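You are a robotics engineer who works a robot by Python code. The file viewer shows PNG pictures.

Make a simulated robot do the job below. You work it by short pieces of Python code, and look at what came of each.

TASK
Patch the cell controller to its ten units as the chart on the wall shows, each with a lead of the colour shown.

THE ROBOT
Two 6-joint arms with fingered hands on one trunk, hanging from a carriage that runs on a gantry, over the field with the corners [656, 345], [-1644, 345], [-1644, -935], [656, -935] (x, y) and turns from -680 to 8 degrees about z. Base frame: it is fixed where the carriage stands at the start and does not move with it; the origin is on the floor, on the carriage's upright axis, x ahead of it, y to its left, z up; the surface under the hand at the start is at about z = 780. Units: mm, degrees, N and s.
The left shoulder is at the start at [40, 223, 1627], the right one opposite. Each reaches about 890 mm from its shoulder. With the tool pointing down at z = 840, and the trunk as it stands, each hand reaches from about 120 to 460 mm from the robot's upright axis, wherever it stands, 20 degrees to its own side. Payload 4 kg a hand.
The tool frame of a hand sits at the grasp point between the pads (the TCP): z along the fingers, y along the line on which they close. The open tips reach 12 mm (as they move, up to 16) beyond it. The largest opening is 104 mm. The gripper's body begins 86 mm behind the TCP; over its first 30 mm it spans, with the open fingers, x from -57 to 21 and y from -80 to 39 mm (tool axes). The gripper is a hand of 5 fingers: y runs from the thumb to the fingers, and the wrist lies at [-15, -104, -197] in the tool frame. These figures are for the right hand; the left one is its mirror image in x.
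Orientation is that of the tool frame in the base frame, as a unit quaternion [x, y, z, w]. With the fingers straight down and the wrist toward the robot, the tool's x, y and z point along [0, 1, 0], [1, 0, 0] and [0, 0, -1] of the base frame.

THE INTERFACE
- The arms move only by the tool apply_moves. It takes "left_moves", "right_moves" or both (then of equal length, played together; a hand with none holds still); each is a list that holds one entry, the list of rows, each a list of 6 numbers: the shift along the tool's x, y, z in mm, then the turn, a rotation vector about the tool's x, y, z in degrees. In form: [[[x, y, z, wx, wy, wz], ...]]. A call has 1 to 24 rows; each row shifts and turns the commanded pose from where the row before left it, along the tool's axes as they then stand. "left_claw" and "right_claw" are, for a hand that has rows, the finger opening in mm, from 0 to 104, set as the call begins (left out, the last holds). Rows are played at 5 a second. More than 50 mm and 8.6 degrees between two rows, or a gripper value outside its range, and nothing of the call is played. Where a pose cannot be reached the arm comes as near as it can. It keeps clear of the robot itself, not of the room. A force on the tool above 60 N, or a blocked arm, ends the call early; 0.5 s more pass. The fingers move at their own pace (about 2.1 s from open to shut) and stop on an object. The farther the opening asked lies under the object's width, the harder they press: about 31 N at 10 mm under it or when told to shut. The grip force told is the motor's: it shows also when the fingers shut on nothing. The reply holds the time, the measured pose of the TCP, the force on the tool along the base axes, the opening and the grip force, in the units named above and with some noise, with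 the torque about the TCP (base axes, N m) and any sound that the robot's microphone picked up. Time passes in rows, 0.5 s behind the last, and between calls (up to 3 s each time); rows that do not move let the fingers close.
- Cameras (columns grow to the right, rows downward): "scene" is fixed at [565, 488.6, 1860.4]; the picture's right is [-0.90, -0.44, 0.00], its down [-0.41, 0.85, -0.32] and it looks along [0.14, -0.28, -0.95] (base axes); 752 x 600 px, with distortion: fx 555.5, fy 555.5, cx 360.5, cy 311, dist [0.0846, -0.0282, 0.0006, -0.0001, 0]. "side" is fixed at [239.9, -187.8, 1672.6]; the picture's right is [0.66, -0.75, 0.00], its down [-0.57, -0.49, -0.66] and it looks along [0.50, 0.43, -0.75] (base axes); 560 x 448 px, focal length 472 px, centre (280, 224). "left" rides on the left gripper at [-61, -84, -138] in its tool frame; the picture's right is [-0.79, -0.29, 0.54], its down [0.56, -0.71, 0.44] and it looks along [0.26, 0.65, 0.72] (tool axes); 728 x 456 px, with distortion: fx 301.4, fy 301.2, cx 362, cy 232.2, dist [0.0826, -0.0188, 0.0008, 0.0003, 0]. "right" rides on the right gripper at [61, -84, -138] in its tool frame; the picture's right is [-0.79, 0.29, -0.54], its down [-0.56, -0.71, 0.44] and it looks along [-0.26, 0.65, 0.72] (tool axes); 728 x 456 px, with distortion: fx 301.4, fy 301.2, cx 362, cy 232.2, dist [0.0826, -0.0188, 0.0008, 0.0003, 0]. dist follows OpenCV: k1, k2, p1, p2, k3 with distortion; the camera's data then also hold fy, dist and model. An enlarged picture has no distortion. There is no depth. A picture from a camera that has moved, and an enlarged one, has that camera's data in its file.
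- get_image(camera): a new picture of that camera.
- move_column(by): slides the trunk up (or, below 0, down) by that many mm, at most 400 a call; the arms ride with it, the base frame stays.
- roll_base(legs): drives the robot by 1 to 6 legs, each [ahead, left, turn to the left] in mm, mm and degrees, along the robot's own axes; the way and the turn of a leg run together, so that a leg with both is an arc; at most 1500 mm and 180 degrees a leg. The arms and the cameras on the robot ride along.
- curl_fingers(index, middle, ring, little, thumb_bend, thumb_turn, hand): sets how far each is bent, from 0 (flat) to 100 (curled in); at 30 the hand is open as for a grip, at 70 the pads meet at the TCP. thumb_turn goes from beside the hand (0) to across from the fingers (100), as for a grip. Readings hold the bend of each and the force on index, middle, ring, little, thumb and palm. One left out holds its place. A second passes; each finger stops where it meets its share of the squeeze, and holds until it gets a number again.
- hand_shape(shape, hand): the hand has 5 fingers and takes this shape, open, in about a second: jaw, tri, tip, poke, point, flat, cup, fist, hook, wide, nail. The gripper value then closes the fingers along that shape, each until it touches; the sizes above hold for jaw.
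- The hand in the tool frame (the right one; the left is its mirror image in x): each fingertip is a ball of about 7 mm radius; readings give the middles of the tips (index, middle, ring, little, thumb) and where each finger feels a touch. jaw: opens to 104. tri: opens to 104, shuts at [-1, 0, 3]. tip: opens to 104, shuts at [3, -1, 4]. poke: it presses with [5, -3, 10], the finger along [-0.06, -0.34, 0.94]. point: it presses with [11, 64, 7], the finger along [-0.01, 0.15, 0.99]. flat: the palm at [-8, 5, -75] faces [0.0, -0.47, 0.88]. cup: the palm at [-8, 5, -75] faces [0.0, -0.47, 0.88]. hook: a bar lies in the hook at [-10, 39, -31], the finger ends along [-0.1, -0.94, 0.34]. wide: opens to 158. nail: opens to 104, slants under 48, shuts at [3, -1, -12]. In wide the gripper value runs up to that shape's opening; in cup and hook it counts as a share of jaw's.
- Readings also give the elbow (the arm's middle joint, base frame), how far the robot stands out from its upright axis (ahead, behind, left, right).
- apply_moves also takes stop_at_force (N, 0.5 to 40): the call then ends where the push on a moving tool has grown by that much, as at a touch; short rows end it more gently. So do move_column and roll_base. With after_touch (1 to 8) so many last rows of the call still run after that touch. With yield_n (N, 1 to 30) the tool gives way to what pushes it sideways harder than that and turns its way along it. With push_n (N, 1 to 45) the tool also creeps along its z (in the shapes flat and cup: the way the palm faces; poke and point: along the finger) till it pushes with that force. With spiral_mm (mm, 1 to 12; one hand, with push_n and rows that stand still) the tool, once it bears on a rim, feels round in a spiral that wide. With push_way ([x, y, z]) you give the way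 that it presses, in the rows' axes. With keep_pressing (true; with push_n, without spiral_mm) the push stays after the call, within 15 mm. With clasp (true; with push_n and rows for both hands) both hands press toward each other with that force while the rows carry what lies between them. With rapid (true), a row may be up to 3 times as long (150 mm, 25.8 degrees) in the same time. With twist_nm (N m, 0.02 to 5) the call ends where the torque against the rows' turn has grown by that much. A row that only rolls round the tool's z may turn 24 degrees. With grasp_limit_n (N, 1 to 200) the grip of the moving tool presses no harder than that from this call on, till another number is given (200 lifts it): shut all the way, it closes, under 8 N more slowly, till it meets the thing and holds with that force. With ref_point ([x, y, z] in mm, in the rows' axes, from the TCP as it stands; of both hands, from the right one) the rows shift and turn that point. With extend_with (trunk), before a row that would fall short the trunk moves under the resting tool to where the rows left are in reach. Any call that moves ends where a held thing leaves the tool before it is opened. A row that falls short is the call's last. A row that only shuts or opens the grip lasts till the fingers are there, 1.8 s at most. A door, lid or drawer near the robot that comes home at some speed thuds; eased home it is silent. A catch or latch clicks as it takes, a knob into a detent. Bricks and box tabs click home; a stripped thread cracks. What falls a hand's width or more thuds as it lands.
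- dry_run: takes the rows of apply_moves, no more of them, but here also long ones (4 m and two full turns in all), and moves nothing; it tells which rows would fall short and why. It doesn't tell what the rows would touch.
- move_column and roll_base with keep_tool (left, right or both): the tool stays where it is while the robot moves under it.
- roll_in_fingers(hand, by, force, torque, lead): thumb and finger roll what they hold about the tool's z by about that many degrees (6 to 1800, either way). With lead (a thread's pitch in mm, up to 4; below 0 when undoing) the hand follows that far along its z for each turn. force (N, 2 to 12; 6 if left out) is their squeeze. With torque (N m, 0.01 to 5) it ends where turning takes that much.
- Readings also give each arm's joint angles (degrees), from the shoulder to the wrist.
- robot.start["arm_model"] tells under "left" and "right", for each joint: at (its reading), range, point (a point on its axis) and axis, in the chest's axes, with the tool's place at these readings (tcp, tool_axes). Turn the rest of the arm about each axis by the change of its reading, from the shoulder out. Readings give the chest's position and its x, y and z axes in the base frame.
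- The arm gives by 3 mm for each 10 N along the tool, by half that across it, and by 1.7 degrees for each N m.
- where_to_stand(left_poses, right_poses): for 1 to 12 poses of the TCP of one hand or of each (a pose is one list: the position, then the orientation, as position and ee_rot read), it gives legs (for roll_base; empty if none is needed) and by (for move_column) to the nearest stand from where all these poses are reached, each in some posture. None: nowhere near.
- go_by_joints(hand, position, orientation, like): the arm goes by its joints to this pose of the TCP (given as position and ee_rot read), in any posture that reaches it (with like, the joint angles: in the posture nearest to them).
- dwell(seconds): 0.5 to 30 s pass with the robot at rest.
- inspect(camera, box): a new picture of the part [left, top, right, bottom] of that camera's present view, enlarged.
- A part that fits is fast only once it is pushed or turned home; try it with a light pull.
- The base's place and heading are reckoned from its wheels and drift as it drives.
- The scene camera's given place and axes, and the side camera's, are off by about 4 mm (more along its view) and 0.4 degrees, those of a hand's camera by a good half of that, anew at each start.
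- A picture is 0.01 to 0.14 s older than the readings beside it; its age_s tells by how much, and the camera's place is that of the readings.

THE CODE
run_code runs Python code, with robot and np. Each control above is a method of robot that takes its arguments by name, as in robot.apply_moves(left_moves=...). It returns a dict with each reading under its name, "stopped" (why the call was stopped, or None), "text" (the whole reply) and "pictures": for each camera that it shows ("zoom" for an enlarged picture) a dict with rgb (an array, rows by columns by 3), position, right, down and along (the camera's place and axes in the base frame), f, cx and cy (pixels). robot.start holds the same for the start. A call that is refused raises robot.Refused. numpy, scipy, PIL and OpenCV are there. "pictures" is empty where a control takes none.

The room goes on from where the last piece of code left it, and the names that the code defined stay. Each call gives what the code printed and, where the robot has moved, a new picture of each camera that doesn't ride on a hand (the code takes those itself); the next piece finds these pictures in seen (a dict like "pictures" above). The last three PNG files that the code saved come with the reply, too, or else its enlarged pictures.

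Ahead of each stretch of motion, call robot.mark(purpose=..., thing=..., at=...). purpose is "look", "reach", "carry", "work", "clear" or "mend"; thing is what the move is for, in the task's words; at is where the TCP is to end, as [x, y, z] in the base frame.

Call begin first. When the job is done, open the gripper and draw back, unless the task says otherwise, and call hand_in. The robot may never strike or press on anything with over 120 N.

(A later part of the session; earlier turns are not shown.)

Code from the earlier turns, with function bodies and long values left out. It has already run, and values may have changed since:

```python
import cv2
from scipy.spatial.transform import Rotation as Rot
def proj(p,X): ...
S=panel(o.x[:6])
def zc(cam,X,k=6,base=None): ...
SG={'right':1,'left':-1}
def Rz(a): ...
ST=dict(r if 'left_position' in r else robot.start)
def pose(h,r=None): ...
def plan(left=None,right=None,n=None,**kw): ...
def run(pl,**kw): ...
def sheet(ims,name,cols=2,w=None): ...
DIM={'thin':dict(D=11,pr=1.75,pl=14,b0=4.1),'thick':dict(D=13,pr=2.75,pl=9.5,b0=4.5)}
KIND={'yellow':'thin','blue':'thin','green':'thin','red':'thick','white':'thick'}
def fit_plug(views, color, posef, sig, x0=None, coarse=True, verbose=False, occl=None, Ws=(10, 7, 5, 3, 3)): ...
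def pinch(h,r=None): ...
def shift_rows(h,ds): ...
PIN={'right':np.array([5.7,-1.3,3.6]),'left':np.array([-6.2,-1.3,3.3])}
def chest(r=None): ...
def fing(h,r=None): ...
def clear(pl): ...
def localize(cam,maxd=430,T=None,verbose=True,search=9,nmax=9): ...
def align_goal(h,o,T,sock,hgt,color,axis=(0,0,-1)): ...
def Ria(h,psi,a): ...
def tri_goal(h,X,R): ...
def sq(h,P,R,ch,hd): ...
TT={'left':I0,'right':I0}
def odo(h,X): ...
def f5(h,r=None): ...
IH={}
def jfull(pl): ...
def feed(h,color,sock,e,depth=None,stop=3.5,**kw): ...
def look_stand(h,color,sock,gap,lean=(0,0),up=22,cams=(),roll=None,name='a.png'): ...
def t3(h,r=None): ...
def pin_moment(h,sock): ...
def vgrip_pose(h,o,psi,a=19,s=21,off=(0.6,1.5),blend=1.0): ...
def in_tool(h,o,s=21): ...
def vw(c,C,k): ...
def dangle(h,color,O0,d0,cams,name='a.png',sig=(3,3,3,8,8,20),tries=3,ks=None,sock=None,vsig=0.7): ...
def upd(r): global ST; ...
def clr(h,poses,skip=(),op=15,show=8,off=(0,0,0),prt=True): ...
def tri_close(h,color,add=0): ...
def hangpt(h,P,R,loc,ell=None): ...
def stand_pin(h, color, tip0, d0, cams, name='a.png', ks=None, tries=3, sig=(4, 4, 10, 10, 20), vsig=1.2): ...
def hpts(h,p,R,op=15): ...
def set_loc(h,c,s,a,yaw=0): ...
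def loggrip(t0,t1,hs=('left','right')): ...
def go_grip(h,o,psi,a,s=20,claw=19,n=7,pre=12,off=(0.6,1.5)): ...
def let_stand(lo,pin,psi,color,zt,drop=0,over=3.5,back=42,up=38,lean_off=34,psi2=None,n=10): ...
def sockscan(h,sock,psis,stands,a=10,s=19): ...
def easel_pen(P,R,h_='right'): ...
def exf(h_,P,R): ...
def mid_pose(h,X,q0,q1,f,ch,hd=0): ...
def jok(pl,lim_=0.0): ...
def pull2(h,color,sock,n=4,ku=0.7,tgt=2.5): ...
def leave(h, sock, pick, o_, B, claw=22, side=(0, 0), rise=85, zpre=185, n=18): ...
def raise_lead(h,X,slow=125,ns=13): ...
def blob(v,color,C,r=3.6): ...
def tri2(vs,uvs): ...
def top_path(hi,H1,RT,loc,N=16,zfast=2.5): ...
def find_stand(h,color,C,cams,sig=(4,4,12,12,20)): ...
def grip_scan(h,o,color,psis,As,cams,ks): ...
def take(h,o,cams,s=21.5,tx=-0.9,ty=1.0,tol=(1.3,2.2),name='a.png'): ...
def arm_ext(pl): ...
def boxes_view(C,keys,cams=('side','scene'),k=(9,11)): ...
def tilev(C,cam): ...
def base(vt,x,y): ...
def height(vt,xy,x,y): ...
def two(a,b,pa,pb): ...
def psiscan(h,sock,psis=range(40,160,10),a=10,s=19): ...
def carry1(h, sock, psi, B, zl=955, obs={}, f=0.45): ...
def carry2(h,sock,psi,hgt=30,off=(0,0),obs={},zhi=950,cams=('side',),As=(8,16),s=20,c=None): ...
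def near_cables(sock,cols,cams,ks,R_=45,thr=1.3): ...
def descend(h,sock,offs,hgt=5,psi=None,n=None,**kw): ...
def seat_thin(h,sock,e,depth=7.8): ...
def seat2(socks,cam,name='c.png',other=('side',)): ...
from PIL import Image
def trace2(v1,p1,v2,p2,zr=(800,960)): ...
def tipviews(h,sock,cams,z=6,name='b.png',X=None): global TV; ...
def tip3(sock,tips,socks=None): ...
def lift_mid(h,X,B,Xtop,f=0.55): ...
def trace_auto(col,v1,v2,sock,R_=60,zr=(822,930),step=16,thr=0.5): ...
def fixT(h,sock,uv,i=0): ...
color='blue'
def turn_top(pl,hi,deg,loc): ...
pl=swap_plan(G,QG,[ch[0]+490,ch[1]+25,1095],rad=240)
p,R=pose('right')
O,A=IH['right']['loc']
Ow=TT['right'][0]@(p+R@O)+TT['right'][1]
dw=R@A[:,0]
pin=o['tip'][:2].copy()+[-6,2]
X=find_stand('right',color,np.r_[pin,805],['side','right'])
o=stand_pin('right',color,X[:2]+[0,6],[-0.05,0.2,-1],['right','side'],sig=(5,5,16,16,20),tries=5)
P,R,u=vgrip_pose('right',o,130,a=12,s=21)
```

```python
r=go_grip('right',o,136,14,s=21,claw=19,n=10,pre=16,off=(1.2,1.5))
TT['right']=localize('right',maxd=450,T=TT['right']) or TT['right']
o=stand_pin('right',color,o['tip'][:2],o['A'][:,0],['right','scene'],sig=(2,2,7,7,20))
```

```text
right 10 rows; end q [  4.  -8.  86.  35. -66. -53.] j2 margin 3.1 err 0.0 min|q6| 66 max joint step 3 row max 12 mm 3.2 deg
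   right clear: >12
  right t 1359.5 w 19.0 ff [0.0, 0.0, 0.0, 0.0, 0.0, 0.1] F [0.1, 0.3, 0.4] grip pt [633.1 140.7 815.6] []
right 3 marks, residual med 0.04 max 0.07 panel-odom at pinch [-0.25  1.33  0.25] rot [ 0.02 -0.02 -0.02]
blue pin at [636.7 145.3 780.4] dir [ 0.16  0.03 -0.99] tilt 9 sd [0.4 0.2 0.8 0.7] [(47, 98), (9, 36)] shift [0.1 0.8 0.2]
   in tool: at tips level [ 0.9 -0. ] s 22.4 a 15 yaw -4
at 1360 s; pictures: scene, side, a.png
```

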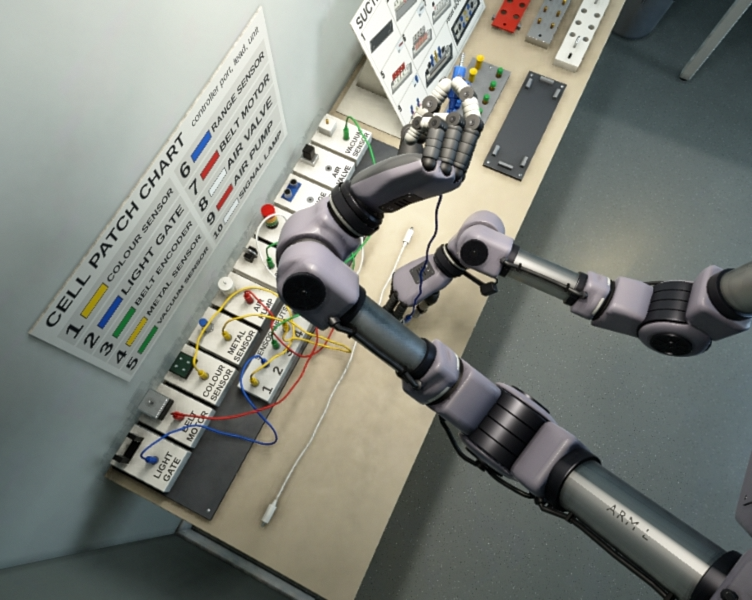

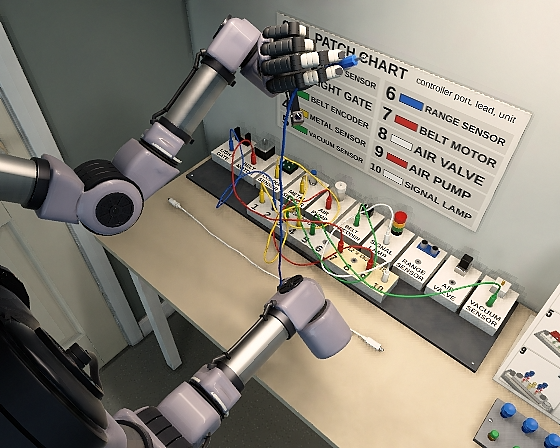

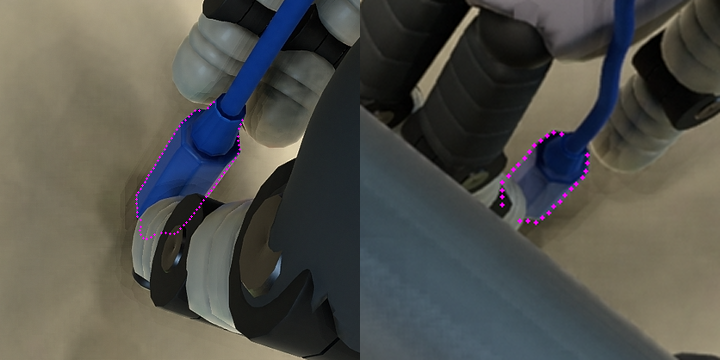

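```python
o['c']=np.array([0.6,0.3,3.5]); o=take('right',o,['right','scene'],s=21.3,tx=-0.9)
```

```text
shift in tool [ 1.2 -0.8  1.1]
blue pin at [636.2 145.3 780.4] dir [ 0.15  0.02 -0.99] tilt 9 sd [0.4 0.2 0.6 0.6] [(46, 101), (9, 35)] shift [ 0.1  0.6 -0.1]
   in tool: at tips level [-0.   0.5] s 21.6 a 15 yaw -4
  right t 1363.7 w 6.6 ff [5.3, 0.5, 0.1, 0.0, 5.6, 0.1] F [0.3, 0.3, 0.2] grip pt [631.8 140.9 814.8] []
   tips [[5.9, 10.9, 5.4], [-10.4, 7.8, 4.2], [-2.0, -8.9, 3.0]] touch [[4.1, 6.9, 3.9], [-4.8, 5.1, 4.5], [0.0, -4.6, 4.2]] tq [0.03, -0.04, 0.02]
blue pin at [637.7 146.1 780.4] dir [ 0.15  0.02 -0.99] tilt 9 sd [0.4 0.2 0.5 0.4] [(49, 102), (6, 34)] shift [ 0.1  0.6 -0.2]
   in tool: at tips level [-0.3  2.3] s 21.9 a 15 yaw -4
at 1364 s; pictures: scene, side, a.png
```

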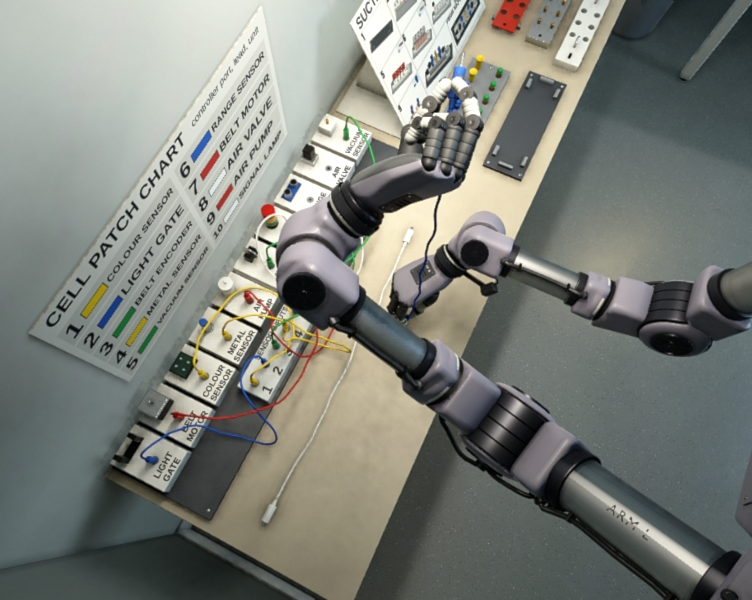

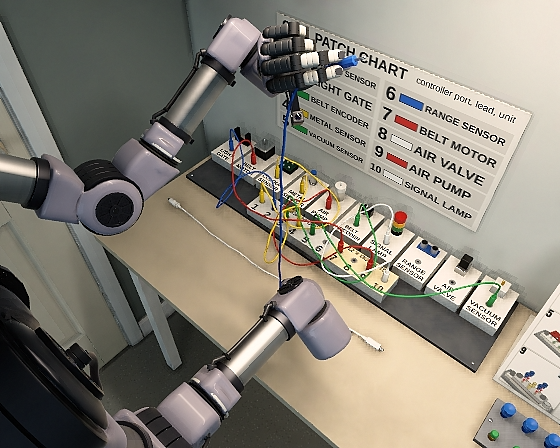

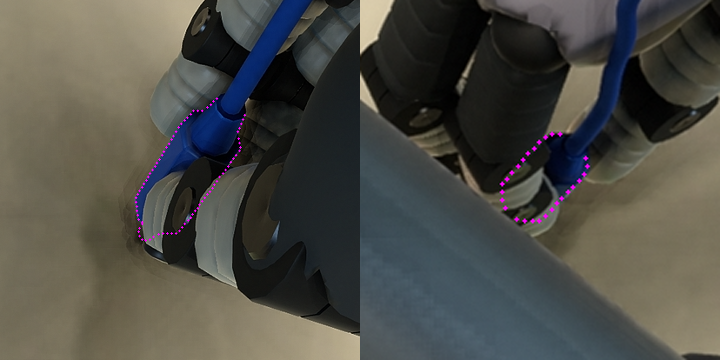

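```python
r=upd(robot.curl_fingers(hand='right',middle=70.9)); f5('right'); t3('right')
o=stand_pin('right',color,o['tip'][:2],o['A'][:,0],['right','scene'],sig=(2,2,6,6,20))
b=zc('side',S['RANGE SENSOR']+[-20,0,30],6); a=zc('scene',S['RANGE SENSOR']+[-20,0,30],6); Image.fromarray(b['rgb']).save('b.png')
for psi_ in (42,55,70):
    R=Ria('right',psi_,14); P=tri_goal('right',S['RANGE SENSOR']+[0,0,20],R); print(psi_,end=''); clr('right',[(P-R@PIN['right']+[0,0,dz],R) for dz in (0,15,40)],op=11,show=25,skip=('units',))
sockscan('right','RANGE SENSOR',[42,55,70],[(295,285),(300,250),(300,220)],a=14,s=20)
```

```text
right t 1367.9 w 6.6 ff [5.3, 0.4, 0.0, 0.0, 5.2, 0.0] F [-0.6, 0.4, 0.1] grip pt [631.8 141.  814.6] []
   tips [[6.4, 10.5, 3.7], [-10.4, 7.8, 4.2], [-0.4, -9.6, 2.4]] touch [[4.2, 6.2, 2.8], [-4.3, 4.8, 4.9], [-0.3, -4.7, 4.0]] tq [-0.02, 0.04, 0.02]
blue pin at [636.4 144.2 780.4] dir [ 0.13 -0.02 -0.99] tilt 8 sd [0.4 0.3 1.  0.7] [(55, 110), (8, 36)] shift [ 0.1  0.5 -0.4]
   in tool: at tips level [-0.7  1.6] s 21.4 a 15 yaw -7
42   right clear: cR2/iDIP 16 @0, cR1/itip 20 @0, dRANGE/itip 20 @0
55   right clear: cR2/iDIP 15 @0, cR1/itip 18 @0, dRANGE/itip 20 @0
70   right clear: cR2/mDIP 9 @0, cR1/iDIP 16 @0, dRANGE/mDIP 19 @0
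right RANGE SENSOR 42 cR2/iDIP 15  (295,285):j8/e55/w-47 (300,250):j4/e56/w-48 (300,220):j1/e55/w-48
right RANGE SENSOR 55 cR2/iDIP 14  (295,285):j11/e60/w-44 (300,250):j6/e61/w-44 (300,220):j2/e60/w-44
right RANGE SENSOR 70 cR2/mDIP 8  (295,285):j15/e62/w-44 (300,250):j10/e64/w-44 (300,220):j6/e64/w-44
at 1370 s; pictures: scene, side, a.png, b.png
```

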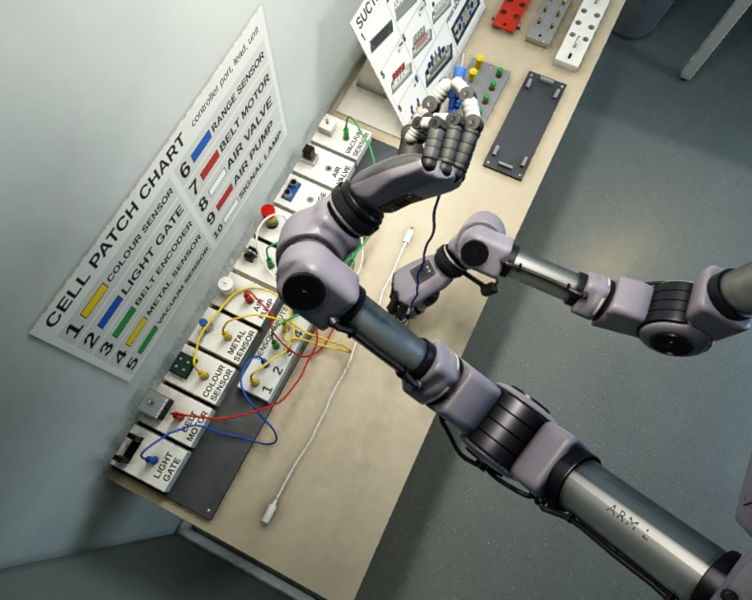

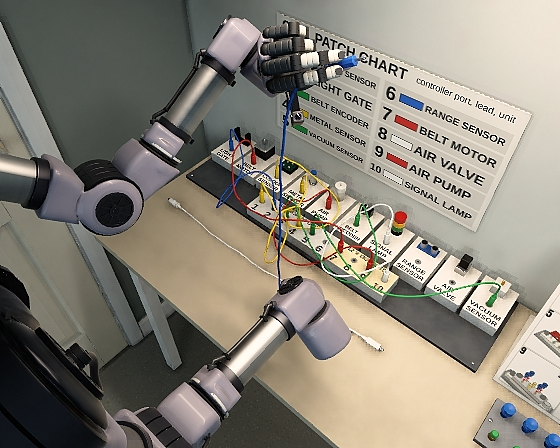

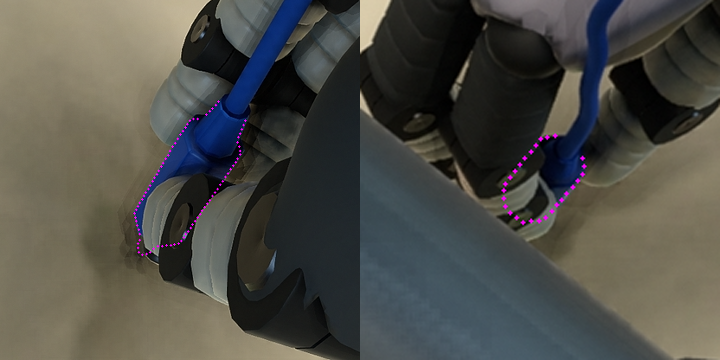

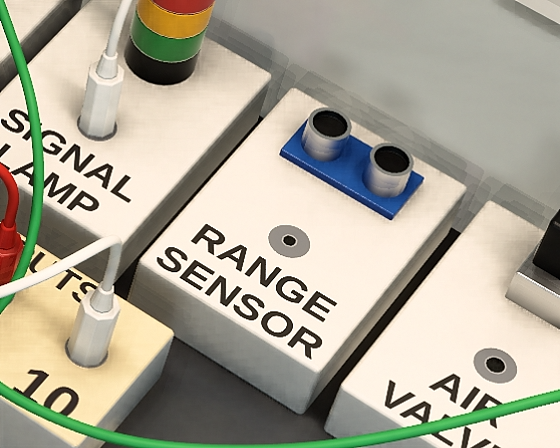

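```python
print(ST['right_bend'])
r=upd(robot.curl_fingers(hand='right',index=68.6,middle=71.6,thumb_bend=69.3)); f5('right'); t3('right'); print(ST['right_bend'])
o=stand_pin('right',color,o['tip'][:2],o['A'][:,0],['right','scene'],sig=(2,2,6,6,20))
```

```text
[67.0, 69.0, 95.0, 96.0, 67.0, 100.0]
  right t 1374.3 w 5.7 ff [2.4, 0.5, 0.0, 0.0, 2.2, 0.0] F [-0.1, 0.1, 0.4] grip pt [631.8 141.1 814.7] []
   tips [[6.4, 10.5, 3.7], [-10.1, 3.0, 1.8], [0.4, -9.6, 2.7]] touch [[5.5, 5.3, 2.9], [-4.0, 1.7, 3.0], [1.5, -5.8, 4.5]] tq [0.0, 0.01, -0.03]
[68.0, 72.0, 95.0, 96.0, 70.0, 100.0]
blue pin at [636.8 148.4 780.5] dir [ 0.17  0.11 -0.98] tilt 12 sd [0.4 0.2 0.6 0.4] [(44, 93), (8, 39)] shift [ 0.2  1.3 -0.3]
   in tool: at tips level [-0.2  0.6] s 21.7 a 12 yaw 0
at 1375 s; pictures: scene, side, a.png
```

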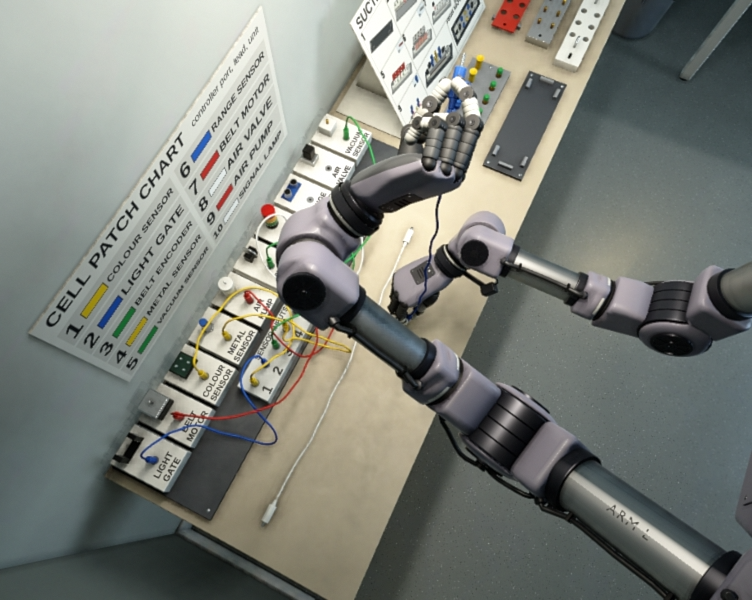

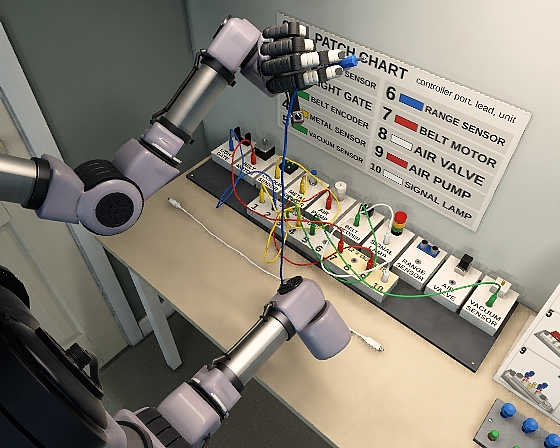

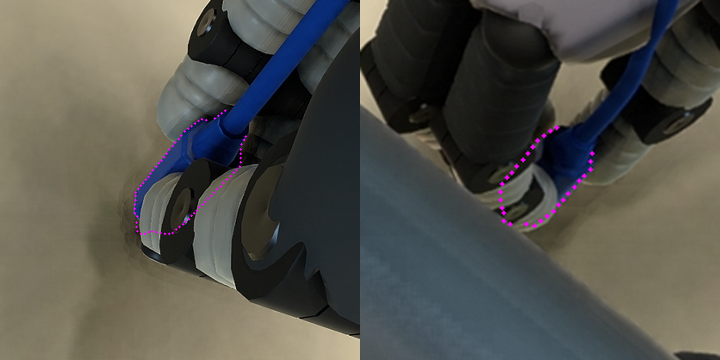

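```python
robot.mark(purpose='mend',thing='standing plug of the blue lead: grip it deeper',at=[float(v) for v in pose('right')[0]])
r=upd(robot.apply_moves(right_moves=[[[0,0,0,0,0,0]]*2+[[1.0,0,0,0,0,0]]*2],right_claw=19,grasp_limit_n=200)); f5('right')
o=stand_pin('right',color,o['tip'][:2],o['A'][:,0],['right','scene'],sig=(2,2,7,7,20))
```

```text
right t 1375.9 w 20.3 ff [0.1, 0.0, 0.0, 0.1, 0.1, 0.0] F [-0.5, -0.6, -0.2] grip pt [629.2 142.6 815.5] []
blue pin at [635.7 146.7 780.6] dir [ 0.16  0.04 -0.99] tilt 10 sd [0.4 0.2 0.6 0.6] [(46, 100), (9, 36)] shift [0.3 2.1 0.3]
   in tool: at tips level [-1.8  1.3] s 22.0 a 15 yaw -3
at 1376 s; pictures: scene, side, a.png
```

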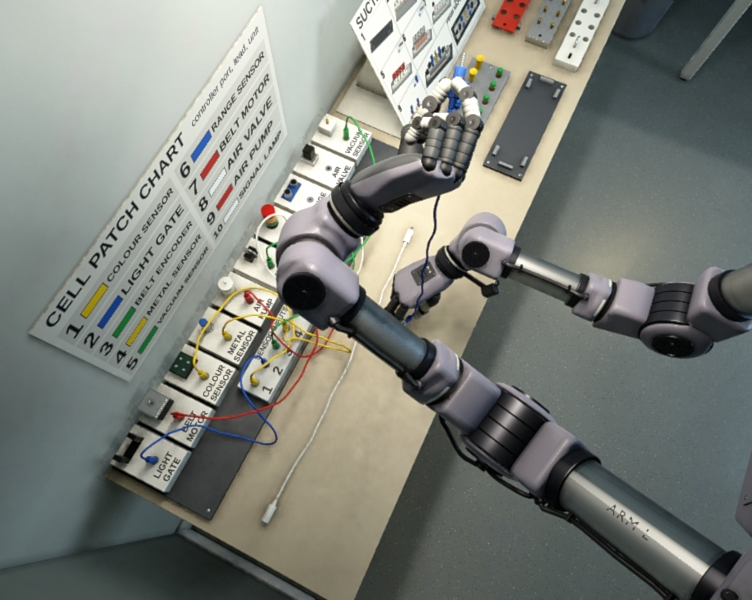

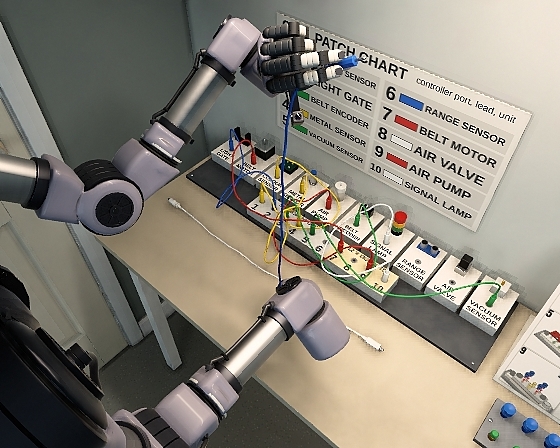

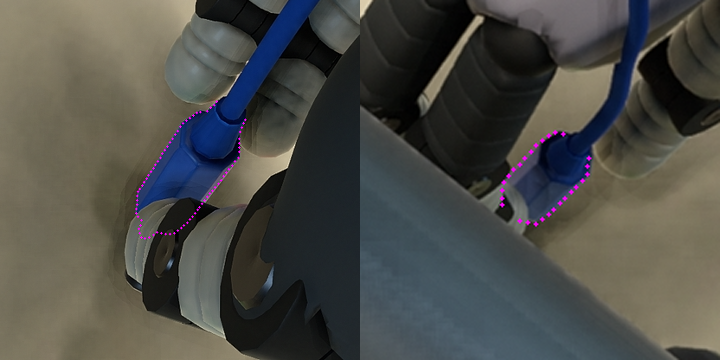

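```python
tri_close('right',color); o=stand_pin('right',color,o['tip'][:2],o['A'][:,0],['right','scene'],sig=(2,2,6,6,20))
```

```text
right t 1380.3 w 6.4 ff [5.9, 1.4, 0.0, 0.0, 6.5, 0.0] F [0.0, -0.6, 1.2] grip pt [629.1 142.8 814.2] []
   tips [[6.4, 11.2, 4.9], [-10.4, 7.8, 3.7], [-1.3, -10.9, 4.3]] touch [[5.1, 6.7, 4.4], [-4.8, 4.9, 9.6], [0.3, -4.5, 3.8]] tq [-0.03, 0.03, 0.0]
blue pin at [637.8 147.9 780.5] dir [ 0.16  0.03 -0.99] tilt 9 sd [0.4 0.3 0.6 0.5] [(47, 99), (3, 36)] shift [0.2 1.1 1.1]
   in tool: at tips level [-2.8  3.7] s 21.1 a 15 yaw -3
at 1381 s; pictures: scene, side, a.png
```

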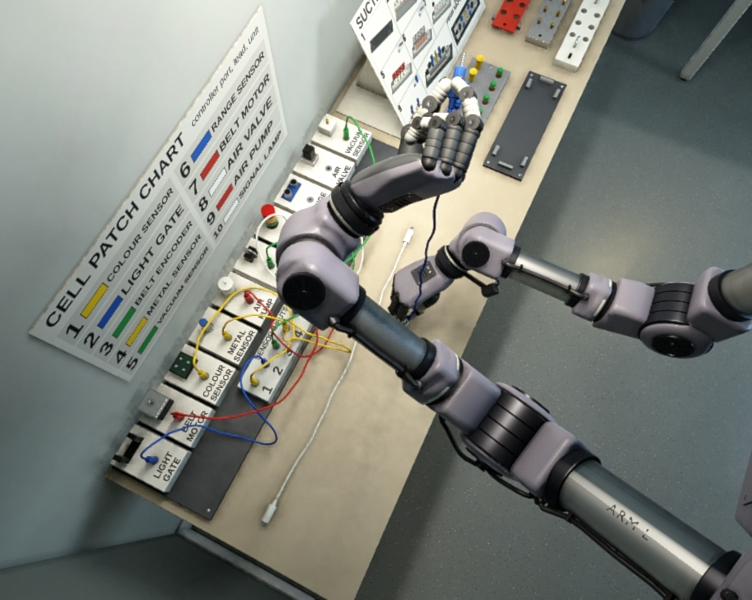

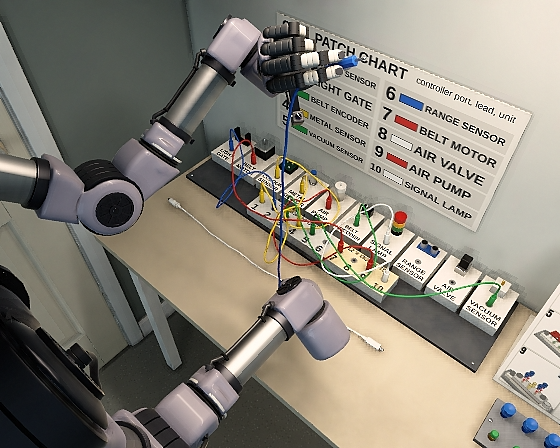

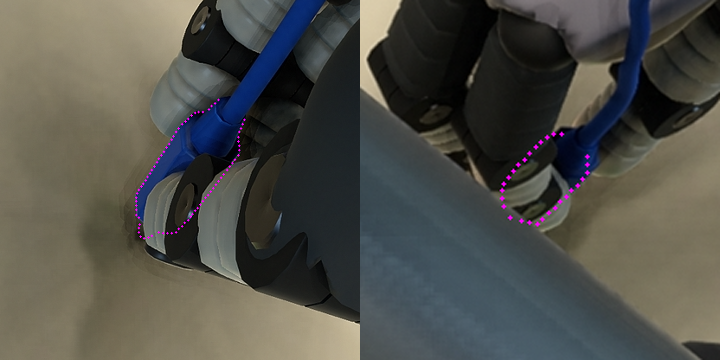

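```python
set_loc('right',(-0.3,1.5),21.3,15,yaw=-4); HOLD={'left','right'}; h='right'; sock='RANGE SENSOR'
G,QG=carry1('right',sock,52,(297,268),obs=dict(zmin=990,xmax=790),zl=975)
```

```text
right RANGE SENSOR [924.   4. 888.] [ 18  -4  71 -25 -49  52] e0 j7 seated [ 19  -4  60 -29 -40  58] e0 j8
observer left [  8.  -8.  94.  84. -70. -77.] pinch [ 791.  217. 1020.] cam [ 685.  355. 1025.] wrist [ 755.  385. 1039.] uv [468. 403.] dist 465 pin dir [ 0.73 -0.49 -0.48] cost 3.7
  left 8 rows; end q [  23.    8.  117.  103.  -84. -110.] j2 margin 2.7 err 0.0 min|q6| 84 max joint step 7 row max 29 mm 5.9 deg
  right 8 rows; end q [  1.  -9. 111.  13. -59.   1.] j2 margin 2.6 err 0.0 min|q6| 59 max joint step 8 row max 39 mm 7.4 deg
  left lowest 1173 lowest over panel 9999 max x 771 y 87..508
  right lowest 825 lowest over panel 9999 max x 731 y -65..166
  hands apart 213; pinch distance max 541
  boot to boot [517, 462, 410, 363, 331, 323, 329, 335]
  after drive [826. 119. 975.] [ 782.  290. 1255.]
  left t 1382.9 w 5.6 ff [3.9, 3.5, 0.0, 0.1, 5.5, 0.0] F [0.0, -0.4, -0.2] grip pt [ 648.7  241.7 1263.2] []
  right t 1382.9 w 6.3 ff [6.0, 1.3, 0.0, 0.1, 6.2, 0.0] F [-0.5, -0.3, -0.1] grip pt [689.3  63.2 973.7] []
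  left t 1384.5 w 5.6 ff [3.9, 3.5, 0.0, 0.1, 5.6, 0.0] F [-0.1, 0.2, 0.3] grip pt [ 780.9  289.6 1264.1] []
  right t 1384.5 w 6.3 ff [6.1, 1.3, 0.1, 0.0, 6.4, 0.0] F [-0.5, -0.3, 1.1] grip pt [822.1 111.1 975.2] []
at 1385 s; pictures: scene, side
```

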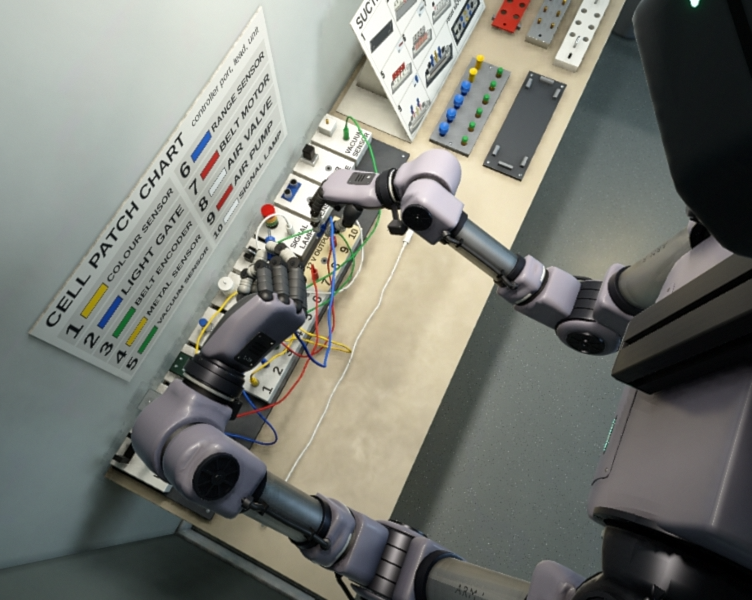

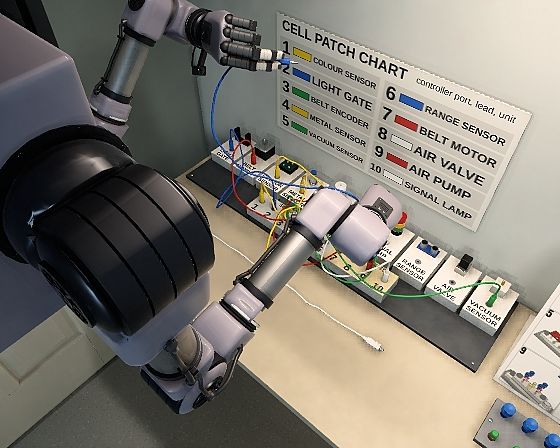

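```python
psi=52
o=carry2('right',sock,psi,hgt=32,off=(-3,0),obs=dict(zmin=995,xmax=800),zhi=975,cams=('side',),As=(12,18),s=21)
```

```text
right RANGE SENSOR [924.   4. 890.] [ 19  -4  70 -26 -48  52] e0 j7 seated [ 20  -4  59 -30 -39  59] e0 j8
observer left [ 11.  -8.  91.  83. -70. -75.] pinch [ 801.  215. 1023.] cam [ 696.  353. 1032.] wrist [ 767.  383. 1044.] uv [468. 403.] dist 460 pin dir [ 0.71 -0.49 -0.51] cost 3.5
  left 11 rows; end q [ 11.  -8.  91.  83. -70. -75.] j2 margin 2.8 err 0.0 min|q6| 70 max joint step 4 row max 25 mm 7.5 deg
  right 11 rows; end q [ 19.  -4.  71. -25. -49.  52.] j2 margin 3.5 err 0.0 min|q6| 49 max joint step 6 row max 22 mm 4.2 deg
  left lowest 998 lowest over panel 999 max x 855 y 201..553
  right lowest 883 lowest over panel 883 max x 948 y -74..130
  hands apart 109; pinch distance max 331
   right clear: >12
   left clear: >35
  boot to boot [327, 315, 306, 299, 295, 293, 294, 294, 293, 291, 289]
  left t 1387.7 w 5.6 ff [3.7, 3.6, 0.1, 0.0, 5.7, 0.1] F [-0.3, 0.1, -0.3] grip pt [ 809.9  214.9 1023.2] []
  right t 1387.7 w 6.5 ff [6.0, 1.2, 0.1, 0.1, 6.4, 0.1] F [-0.1, 0.3, -0.5] grip pt [917.8  -2.  887.6] []
right 5 marks, residual med 0.03 max 0.06 panel-odom at pinch [ 0.36 -0.67 -0.29] rot [ 0.02 -0.07  0.16]
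left 4 marks, residual med 0.02 max 0.03 panel-odom at pinch [0.01 0.54 1.11] rot [ 0.    0.14 -0.17]
right x [ 0.31  0.42 -0.68 15.39  6.42 -2.53 -0.43 -0.07 -0.4 ] sd [0.71 0.37 0.08 1.61 0.21 0.39 0.36 0.39 0.62] [(66, 106), (18, 138), (5, 48)] 
   tip [925.53  -3.4  852.67] dir [ 0.13 -0.02 -0.99] tilt 7.5 in tool: O [-4.38  2.29 24.44] d [-0.2   0.01  0.98]
   a=12 yaw 0 tips behind front [21.7 17.5 20. ] tips off axis [ 5.9 -9.7 -2.2]
tip - socket [ 2.64 -2.55 30.48]
at 1388 s; pictures: scene, side, a.png
```

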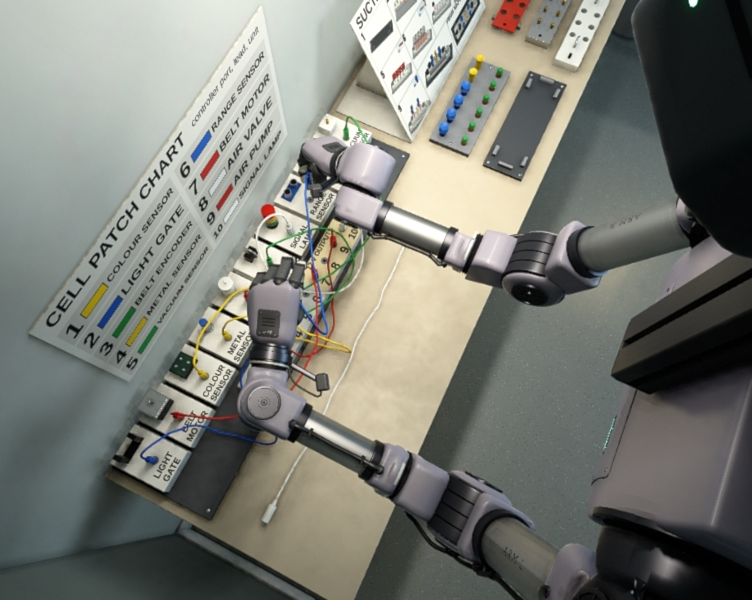

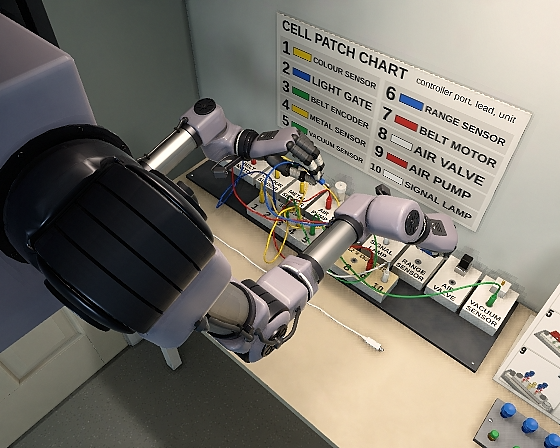

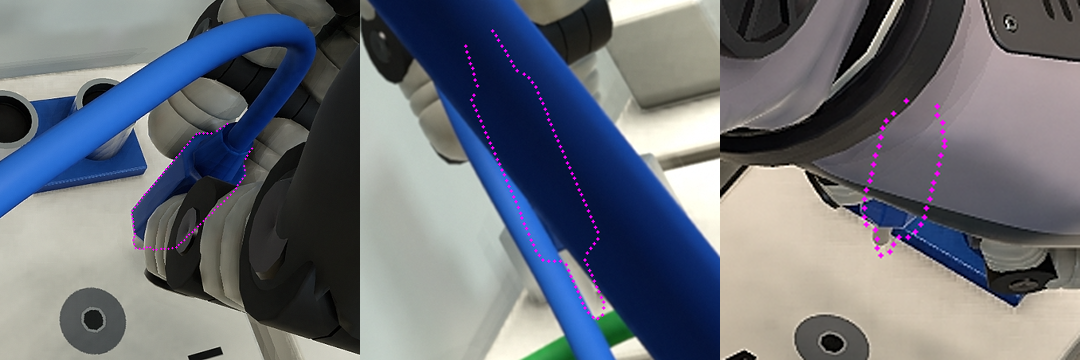

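```python
c=vw('left',S[sock],1); im=c['rgb'].copy(); u=proj(c,S[sock]); cv2.circle(im,(int(u[0]),int(u[1])),5,(255,0,255),1); Image.fromarray(im).save('b.png')
a=zc('scene',S[sock]+[0,0,45],6); Image.fromarray(a['rgb']).save('c.png')
```

```text
at 1388 s; pictures: b.png, c.png
```

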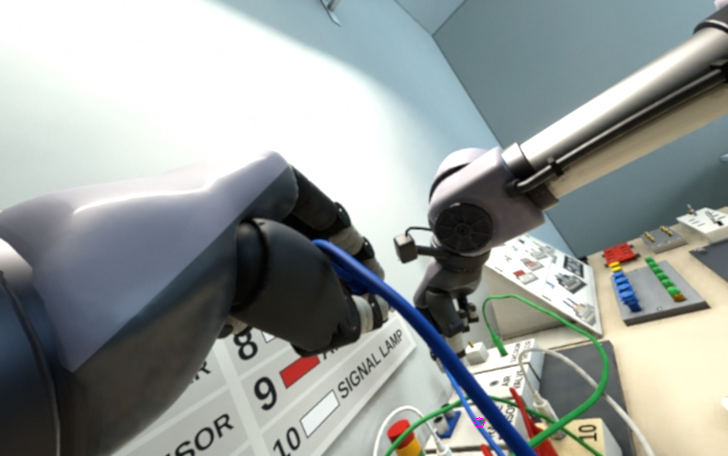

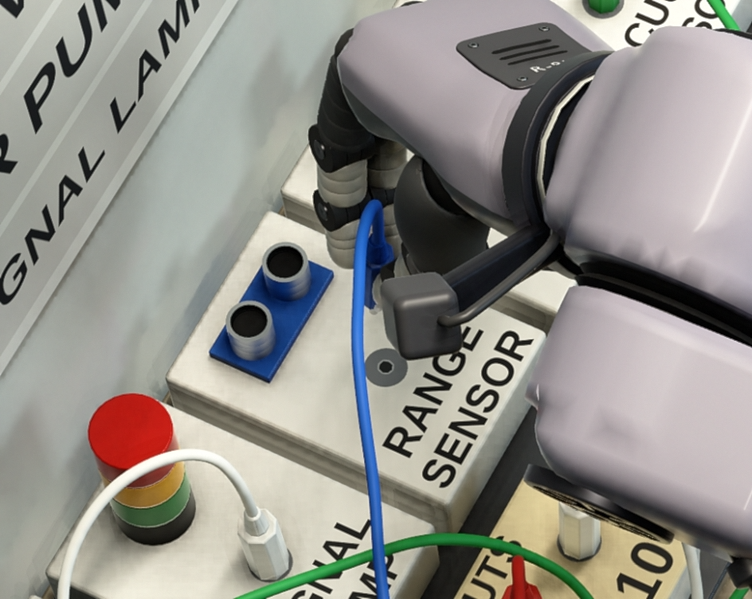

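```python
tipviews('right',sock,['right','side','scene'],z=33)
```

```text
at 1388 s; pictures: b.png
```

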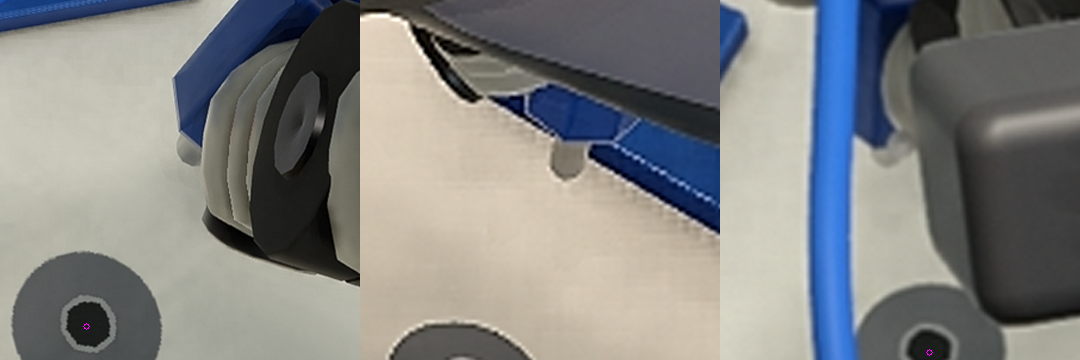

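```python
e=tip3(sock,[(193,150),(567,162),(889,148)],[(88,323),None,(928,349)])
def dirfit(h,tipw,cams,d0=(0,0,-1),sig=(6,6,25),name='a.png'):
    pl_=DIM[KIND[color]]['pl']; d0=np.array(d0,float)/np.linalg.norm(d0); C=tipw-d0*(pl_+12); vs=[vw(c,C,4 if c==h else 6) for c in cams]; nv=len(vs)
    y=pose(h)[1][:,1]; y=y-d0*(y@d0); y/=np.linalg.norm(y); A0=np.stack([d0,y,np.cross(d0,y)],1); res=[]
    for t,(a1,a2) in enumerate(((0,0),(4,0),(-4,0),(0,4),(0,-4))):
        def f(x,i):
            A=A0@Rot.from_rotvec(np.radians([0,x[0]+a1,x[1]+a2])).as_matrix()@Rot.from_rotvec(np.radians([x[2],0,0])).as_matrix(); O=tipw+x[3:6]-A[:,0]*pl_
            if i>0: O=O+vs[i]['right']*x[4+2*i]+vs[i]['down']*x[5+2*i]
            return O,A
        o=fit_plug(vs,color,f,list(sig)+[0.3]*3+[0.4]*(2*(nv-1))); o['O'],o['A']=f(o['x'],0); res.append((sum(q[0]/max(q[1],1) for q in o['q']),t,o))
    print([(round(s_,2),o_['A'][:2,0].round(2).tolist()) for s_,t,o_ in res]); o=max(res)[2]; o['tip']=o['O']+o['A'][:,0]*pl_; o['views']=vs
    p,R=pose(h); o['loc']=(R.T@(odo(h,o['O'])-p),R.T@TT[h][0].T@o['A']); o['T']=TT[h]; print('dir',o['A'][:,0].round(3),o['q']); in_tool(h,o); sheet(o['ov'],name,4); return o
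o=dirfit('right',S[sock]+e,['right','side','scene'],d0=(0.06,0,-1))
```

```text
ball centre - socket [ 1.63 -1.24 35.09] res px [ 2. -3. -2.  1. -0.  2.]
[(0.99, [0.13, -0.03]), (1.0, [0.13, -0.03]), (0.8, [0.13, -0.03]), (0.98, [0.13, -0.03]), (0.99, [0.13, -0.03])]
dir [ 0.13 -0.03 -0.99] [(55, 108), (10, 48), (12, 43)]
   in tool: at tips level [0.4 0.6] s 19.0 a 12 yaw 1
at 1388 s; pictures: a.png
```

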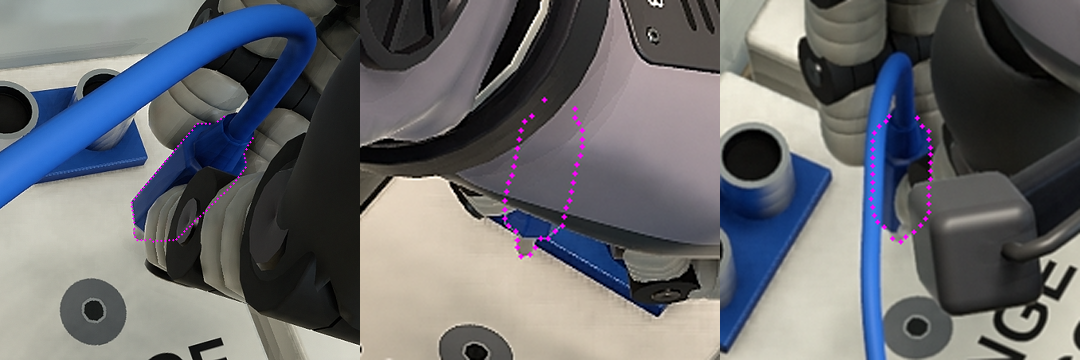

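```python
IH['right']=o; P_,R_=align_goal('right',o,o['T'],sock,7,color)
gl=(pinch('left')+[-25,18,-5],Rz(11)@pose('left')[1])
pl=plan(right=[(P_+[-1,0,10],R_),(P_,R_)],left=[gl],n=7); jfull(pl); clr('right',pl['right'],op=11,show=16); clear(pl)
robot.mark(purpose='carry',thing='blue plug to RANGE SENSOR',at=[float(v) for v in P_])
if jok(pl):
    r=run(pl); f5('right'); f5('left'); print('tracking',(pinch('right')-P_).round(1))
    for h_ in SG: TT[h_]=localize(h_,T=TT[h_]) or TT[h_]
    p,R=pose('right'); O,A=o['loc']; tipw=TT['right'][0]@(p+R@(O+A[:,0]*14))+TT['right'][1]; print((tipw-S[sock]).round(1))
    tipviews('right',sock,['right','left','side','scene'],z=5,X=tipw+[0,0,2])
```

```text
left 7 rows; end q [ -0. -11. 103.  78. -62. -74.] j2 margin 1.2 err 0.0 min|q6| 62 max joint step 2 row max 5 mm 1.8 deg
  right 7 rows; end q [ 24.  -4.  62. -22. -52.  51.] j2 margin 7.2 err 0.0 min|q6| 49 max joint step 2 row max 7 mm 1.6 deg
   right clear: >16
  left lowest 993 lowest over panel 1004 max x 853 y 200..478
  right lowest 856 lowest over panel 856 max x 956 y -76..99
  hands apart 110; pinch distance max 316
  right t 1390.0 w 6.5 ff [6.0, 1.2, 0.0, 0.0, 6.2, 0.1] F [-1.0, -0.5, 0.4] grip pt [918.3   0.7 861.1] []
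  left t 1390.0 w 5.5 ff [3.8, 3.6, 0.1, 0.1, 5.7, 0.0] F [-1.0, -1.3, 0.0] grip pt [ 782.5  236.3 1018.7] []
tracking [-1.8  2.3 -0.8]
right 3 marks, residual med 0.02 max 0.02 panel-odom at pinch [ 1.02 -2.02 -1.83] rot [ 0.05 -0.07  0.02]
left 8 marks, residual med 0.07 max 0.12 panel-odom at pinch [0.87 0.15 1.22] rot [0.02 0.18 0.03]
[-1.2  1.   4.6]
at 1390 s; pictures: scene, side, b.png
```

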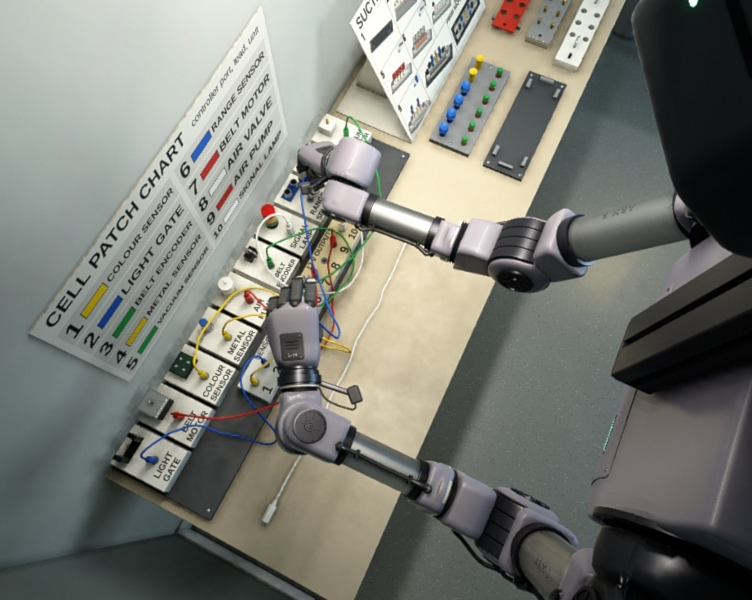

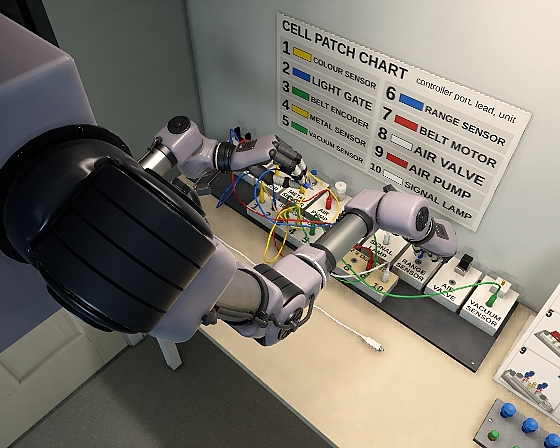

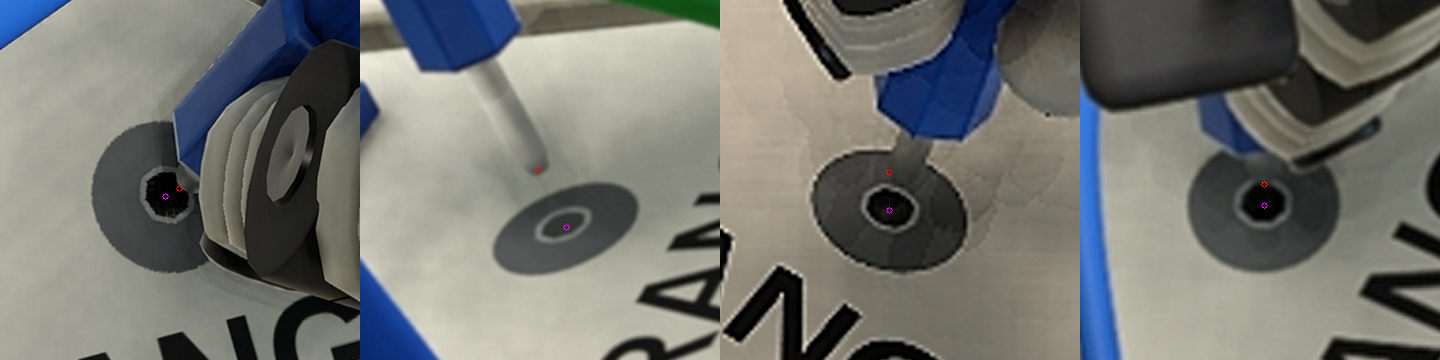

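```python
e=tip3(sock,[(194,173),(533,158),(907,163),(1266,168)],[(165,194),(563,226),(887,207),(1263,203)]); print(e)
o=dirfit('right',S[sock]+e,['right','left','side']); IH['right']=o
if np.hypot(*e[:2])<2.5 and o['A'][2,0]<-0.997:
    e=feed('right',color,sock,e,depth=7.5,stop=3,side=True); t3('right')
```

```text
ball centre - socket [-0.45 -0.44  7.14] res px [-2.  1. -2. -3. -3.  6. -3. -3.]
[-0.45 -0.44  5.14]
[(1.09, [0.0, 0.01]), (1.21, [0.0, 0.01]), (1.21, [0.0, 0.01]), (1.12, [0.0, 0.01]), (1.15, [0.0, 0.01])]
dir [ 0.    0.01 -1.  ] [(59, 106), (52, 137), (15, 54)]
   in tool: at tips level [-0.3  1.9] s 18.0 a 12 yaw 1
  right t 1391.7 w 7.5 ff 2.0 2.0 F [0.7, 0.9, 1.1] tips [[7.6, 12.0, 4.0], [3.2, -10.6, 2.3]]  I off(up-side,axial) [1.3 0.5] T off(up-side,axial) [-0.2 -0.3] pinch [921.8   6.6 850.8]  
   moved [ -0.6  -0.7 -11.9]
right 4 marks, residual med 0.03 max 0.04 panel-odom at pinch [-0.75 -1.81  0.06] rot [ 0.   -0.07 -0.14]
left 7 marks, residual med 0.05 max 0.06 panel-odom at pinch [ 0.72 -0.11  0.63] rot [0.02 0.16 0.03]
right x [-1.13  3.34 -3.87  3.36 -5.41 -0.38 -0.08  0.13 -0.02] sd [0.61 0.29 0.29 2.01 0.37 0.54 0.34 0.34 0.55] [(21, 101), (51, 138), (14, 55)] 
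   tip [923.12  -1.04 818.87] dir [-0.02 -0.09 -1.  ] tilt 5.0 in tool: O [-0.21  3.88 20.65] d [-0.28  0.05  0.96]
   pinch 18.5 behind the front; axis - pinch (base) [ 1.49 -1.64  0.11]
   tip - socket [ 0.22 -0.19 -3.31]
   tips [[7.6, 12.0, 4.0], [-10.4, 6.9, 1.0], [3.2, -10.6, 2.3]] touch [[6.2, 7.5, 3.7], None, [3.5, -3.9, 2.3]] tq [0.02, -0.02, -0.04]
at 1392 s; pictures: scene, side, a.png
```

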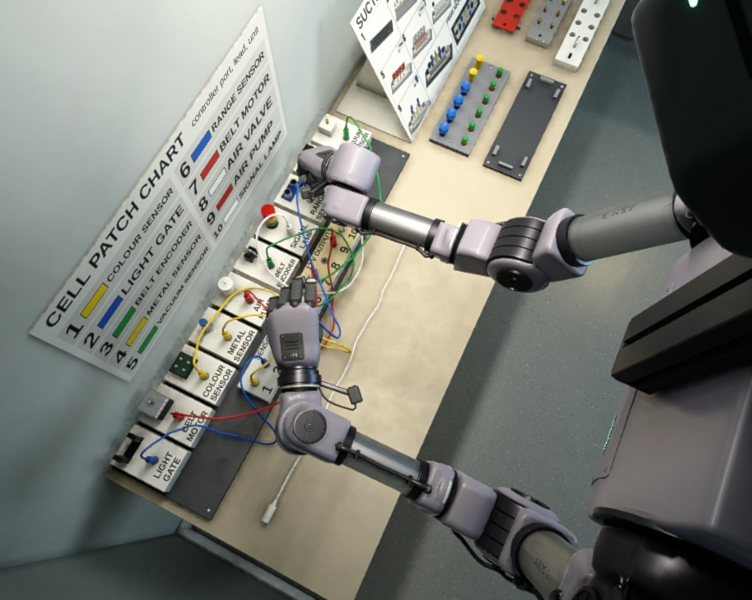

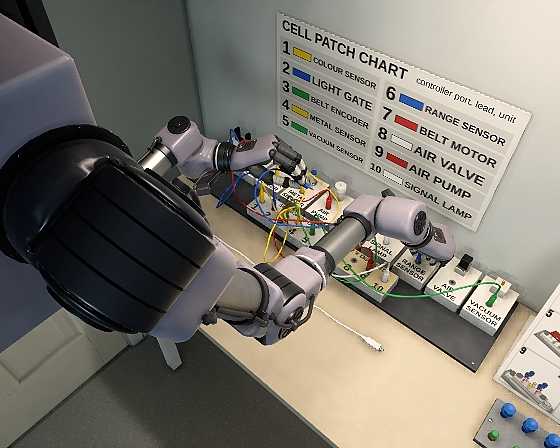

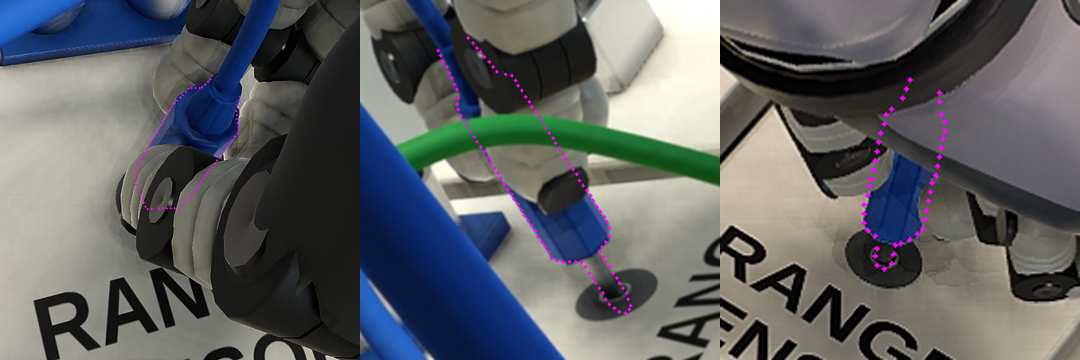

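```python
robot.mark(purpose='work',thing='press blue plug home in RANGE SENSOR',at=[float(v) for v in pose('right')[0]-[0,0,10]])
r=upd(robot.apply_moves(right_moves=shift_rows('right',[[0,0,-0.6]]*2+[[0,0,0]]),right_claw=0,grasp_limit_n=12)); f5('right'); t3('right'); print(pin_moment('right',sock))
o=look_stand('right',color,sock,10,lean=(0,3),up=18,cams=('side',))
```

```text
right t 1392.9 w 3.7 ff [6.1, 2.5, 0.0, 0.0, 6.7, 0.1] F [-0.3, -0.4, -0.3] grip pt [918.6  -0.9 849. ] []
   tips [[6.4, 10.2, 4.9], [-9.9, 4.3, 2.4], [-0.4, -10.8, 3.5]] touch [[4.2, 4.5, 4.3], [-6.4, 1.7, 9.6], [0.5, -4.4, 3.4]] tq [-0.03, -0.03, 0.06]
(array([-16.37, -40.32]), array([ 1.31, -0.53,  0.  ]))
   RANGE SENSOR gap 10.3 lean (x,y) [-2.   3.1] roll -55 sd [0.37 0.3  0.3 ] [(42, 97), (48, 135), (10, 52)]
   plug axis - grip centre [3.6 2.1 2. ] in tool [ 4.2  1.5 -1.2]
at 1393 s; pictures: scene, side, a.png
```

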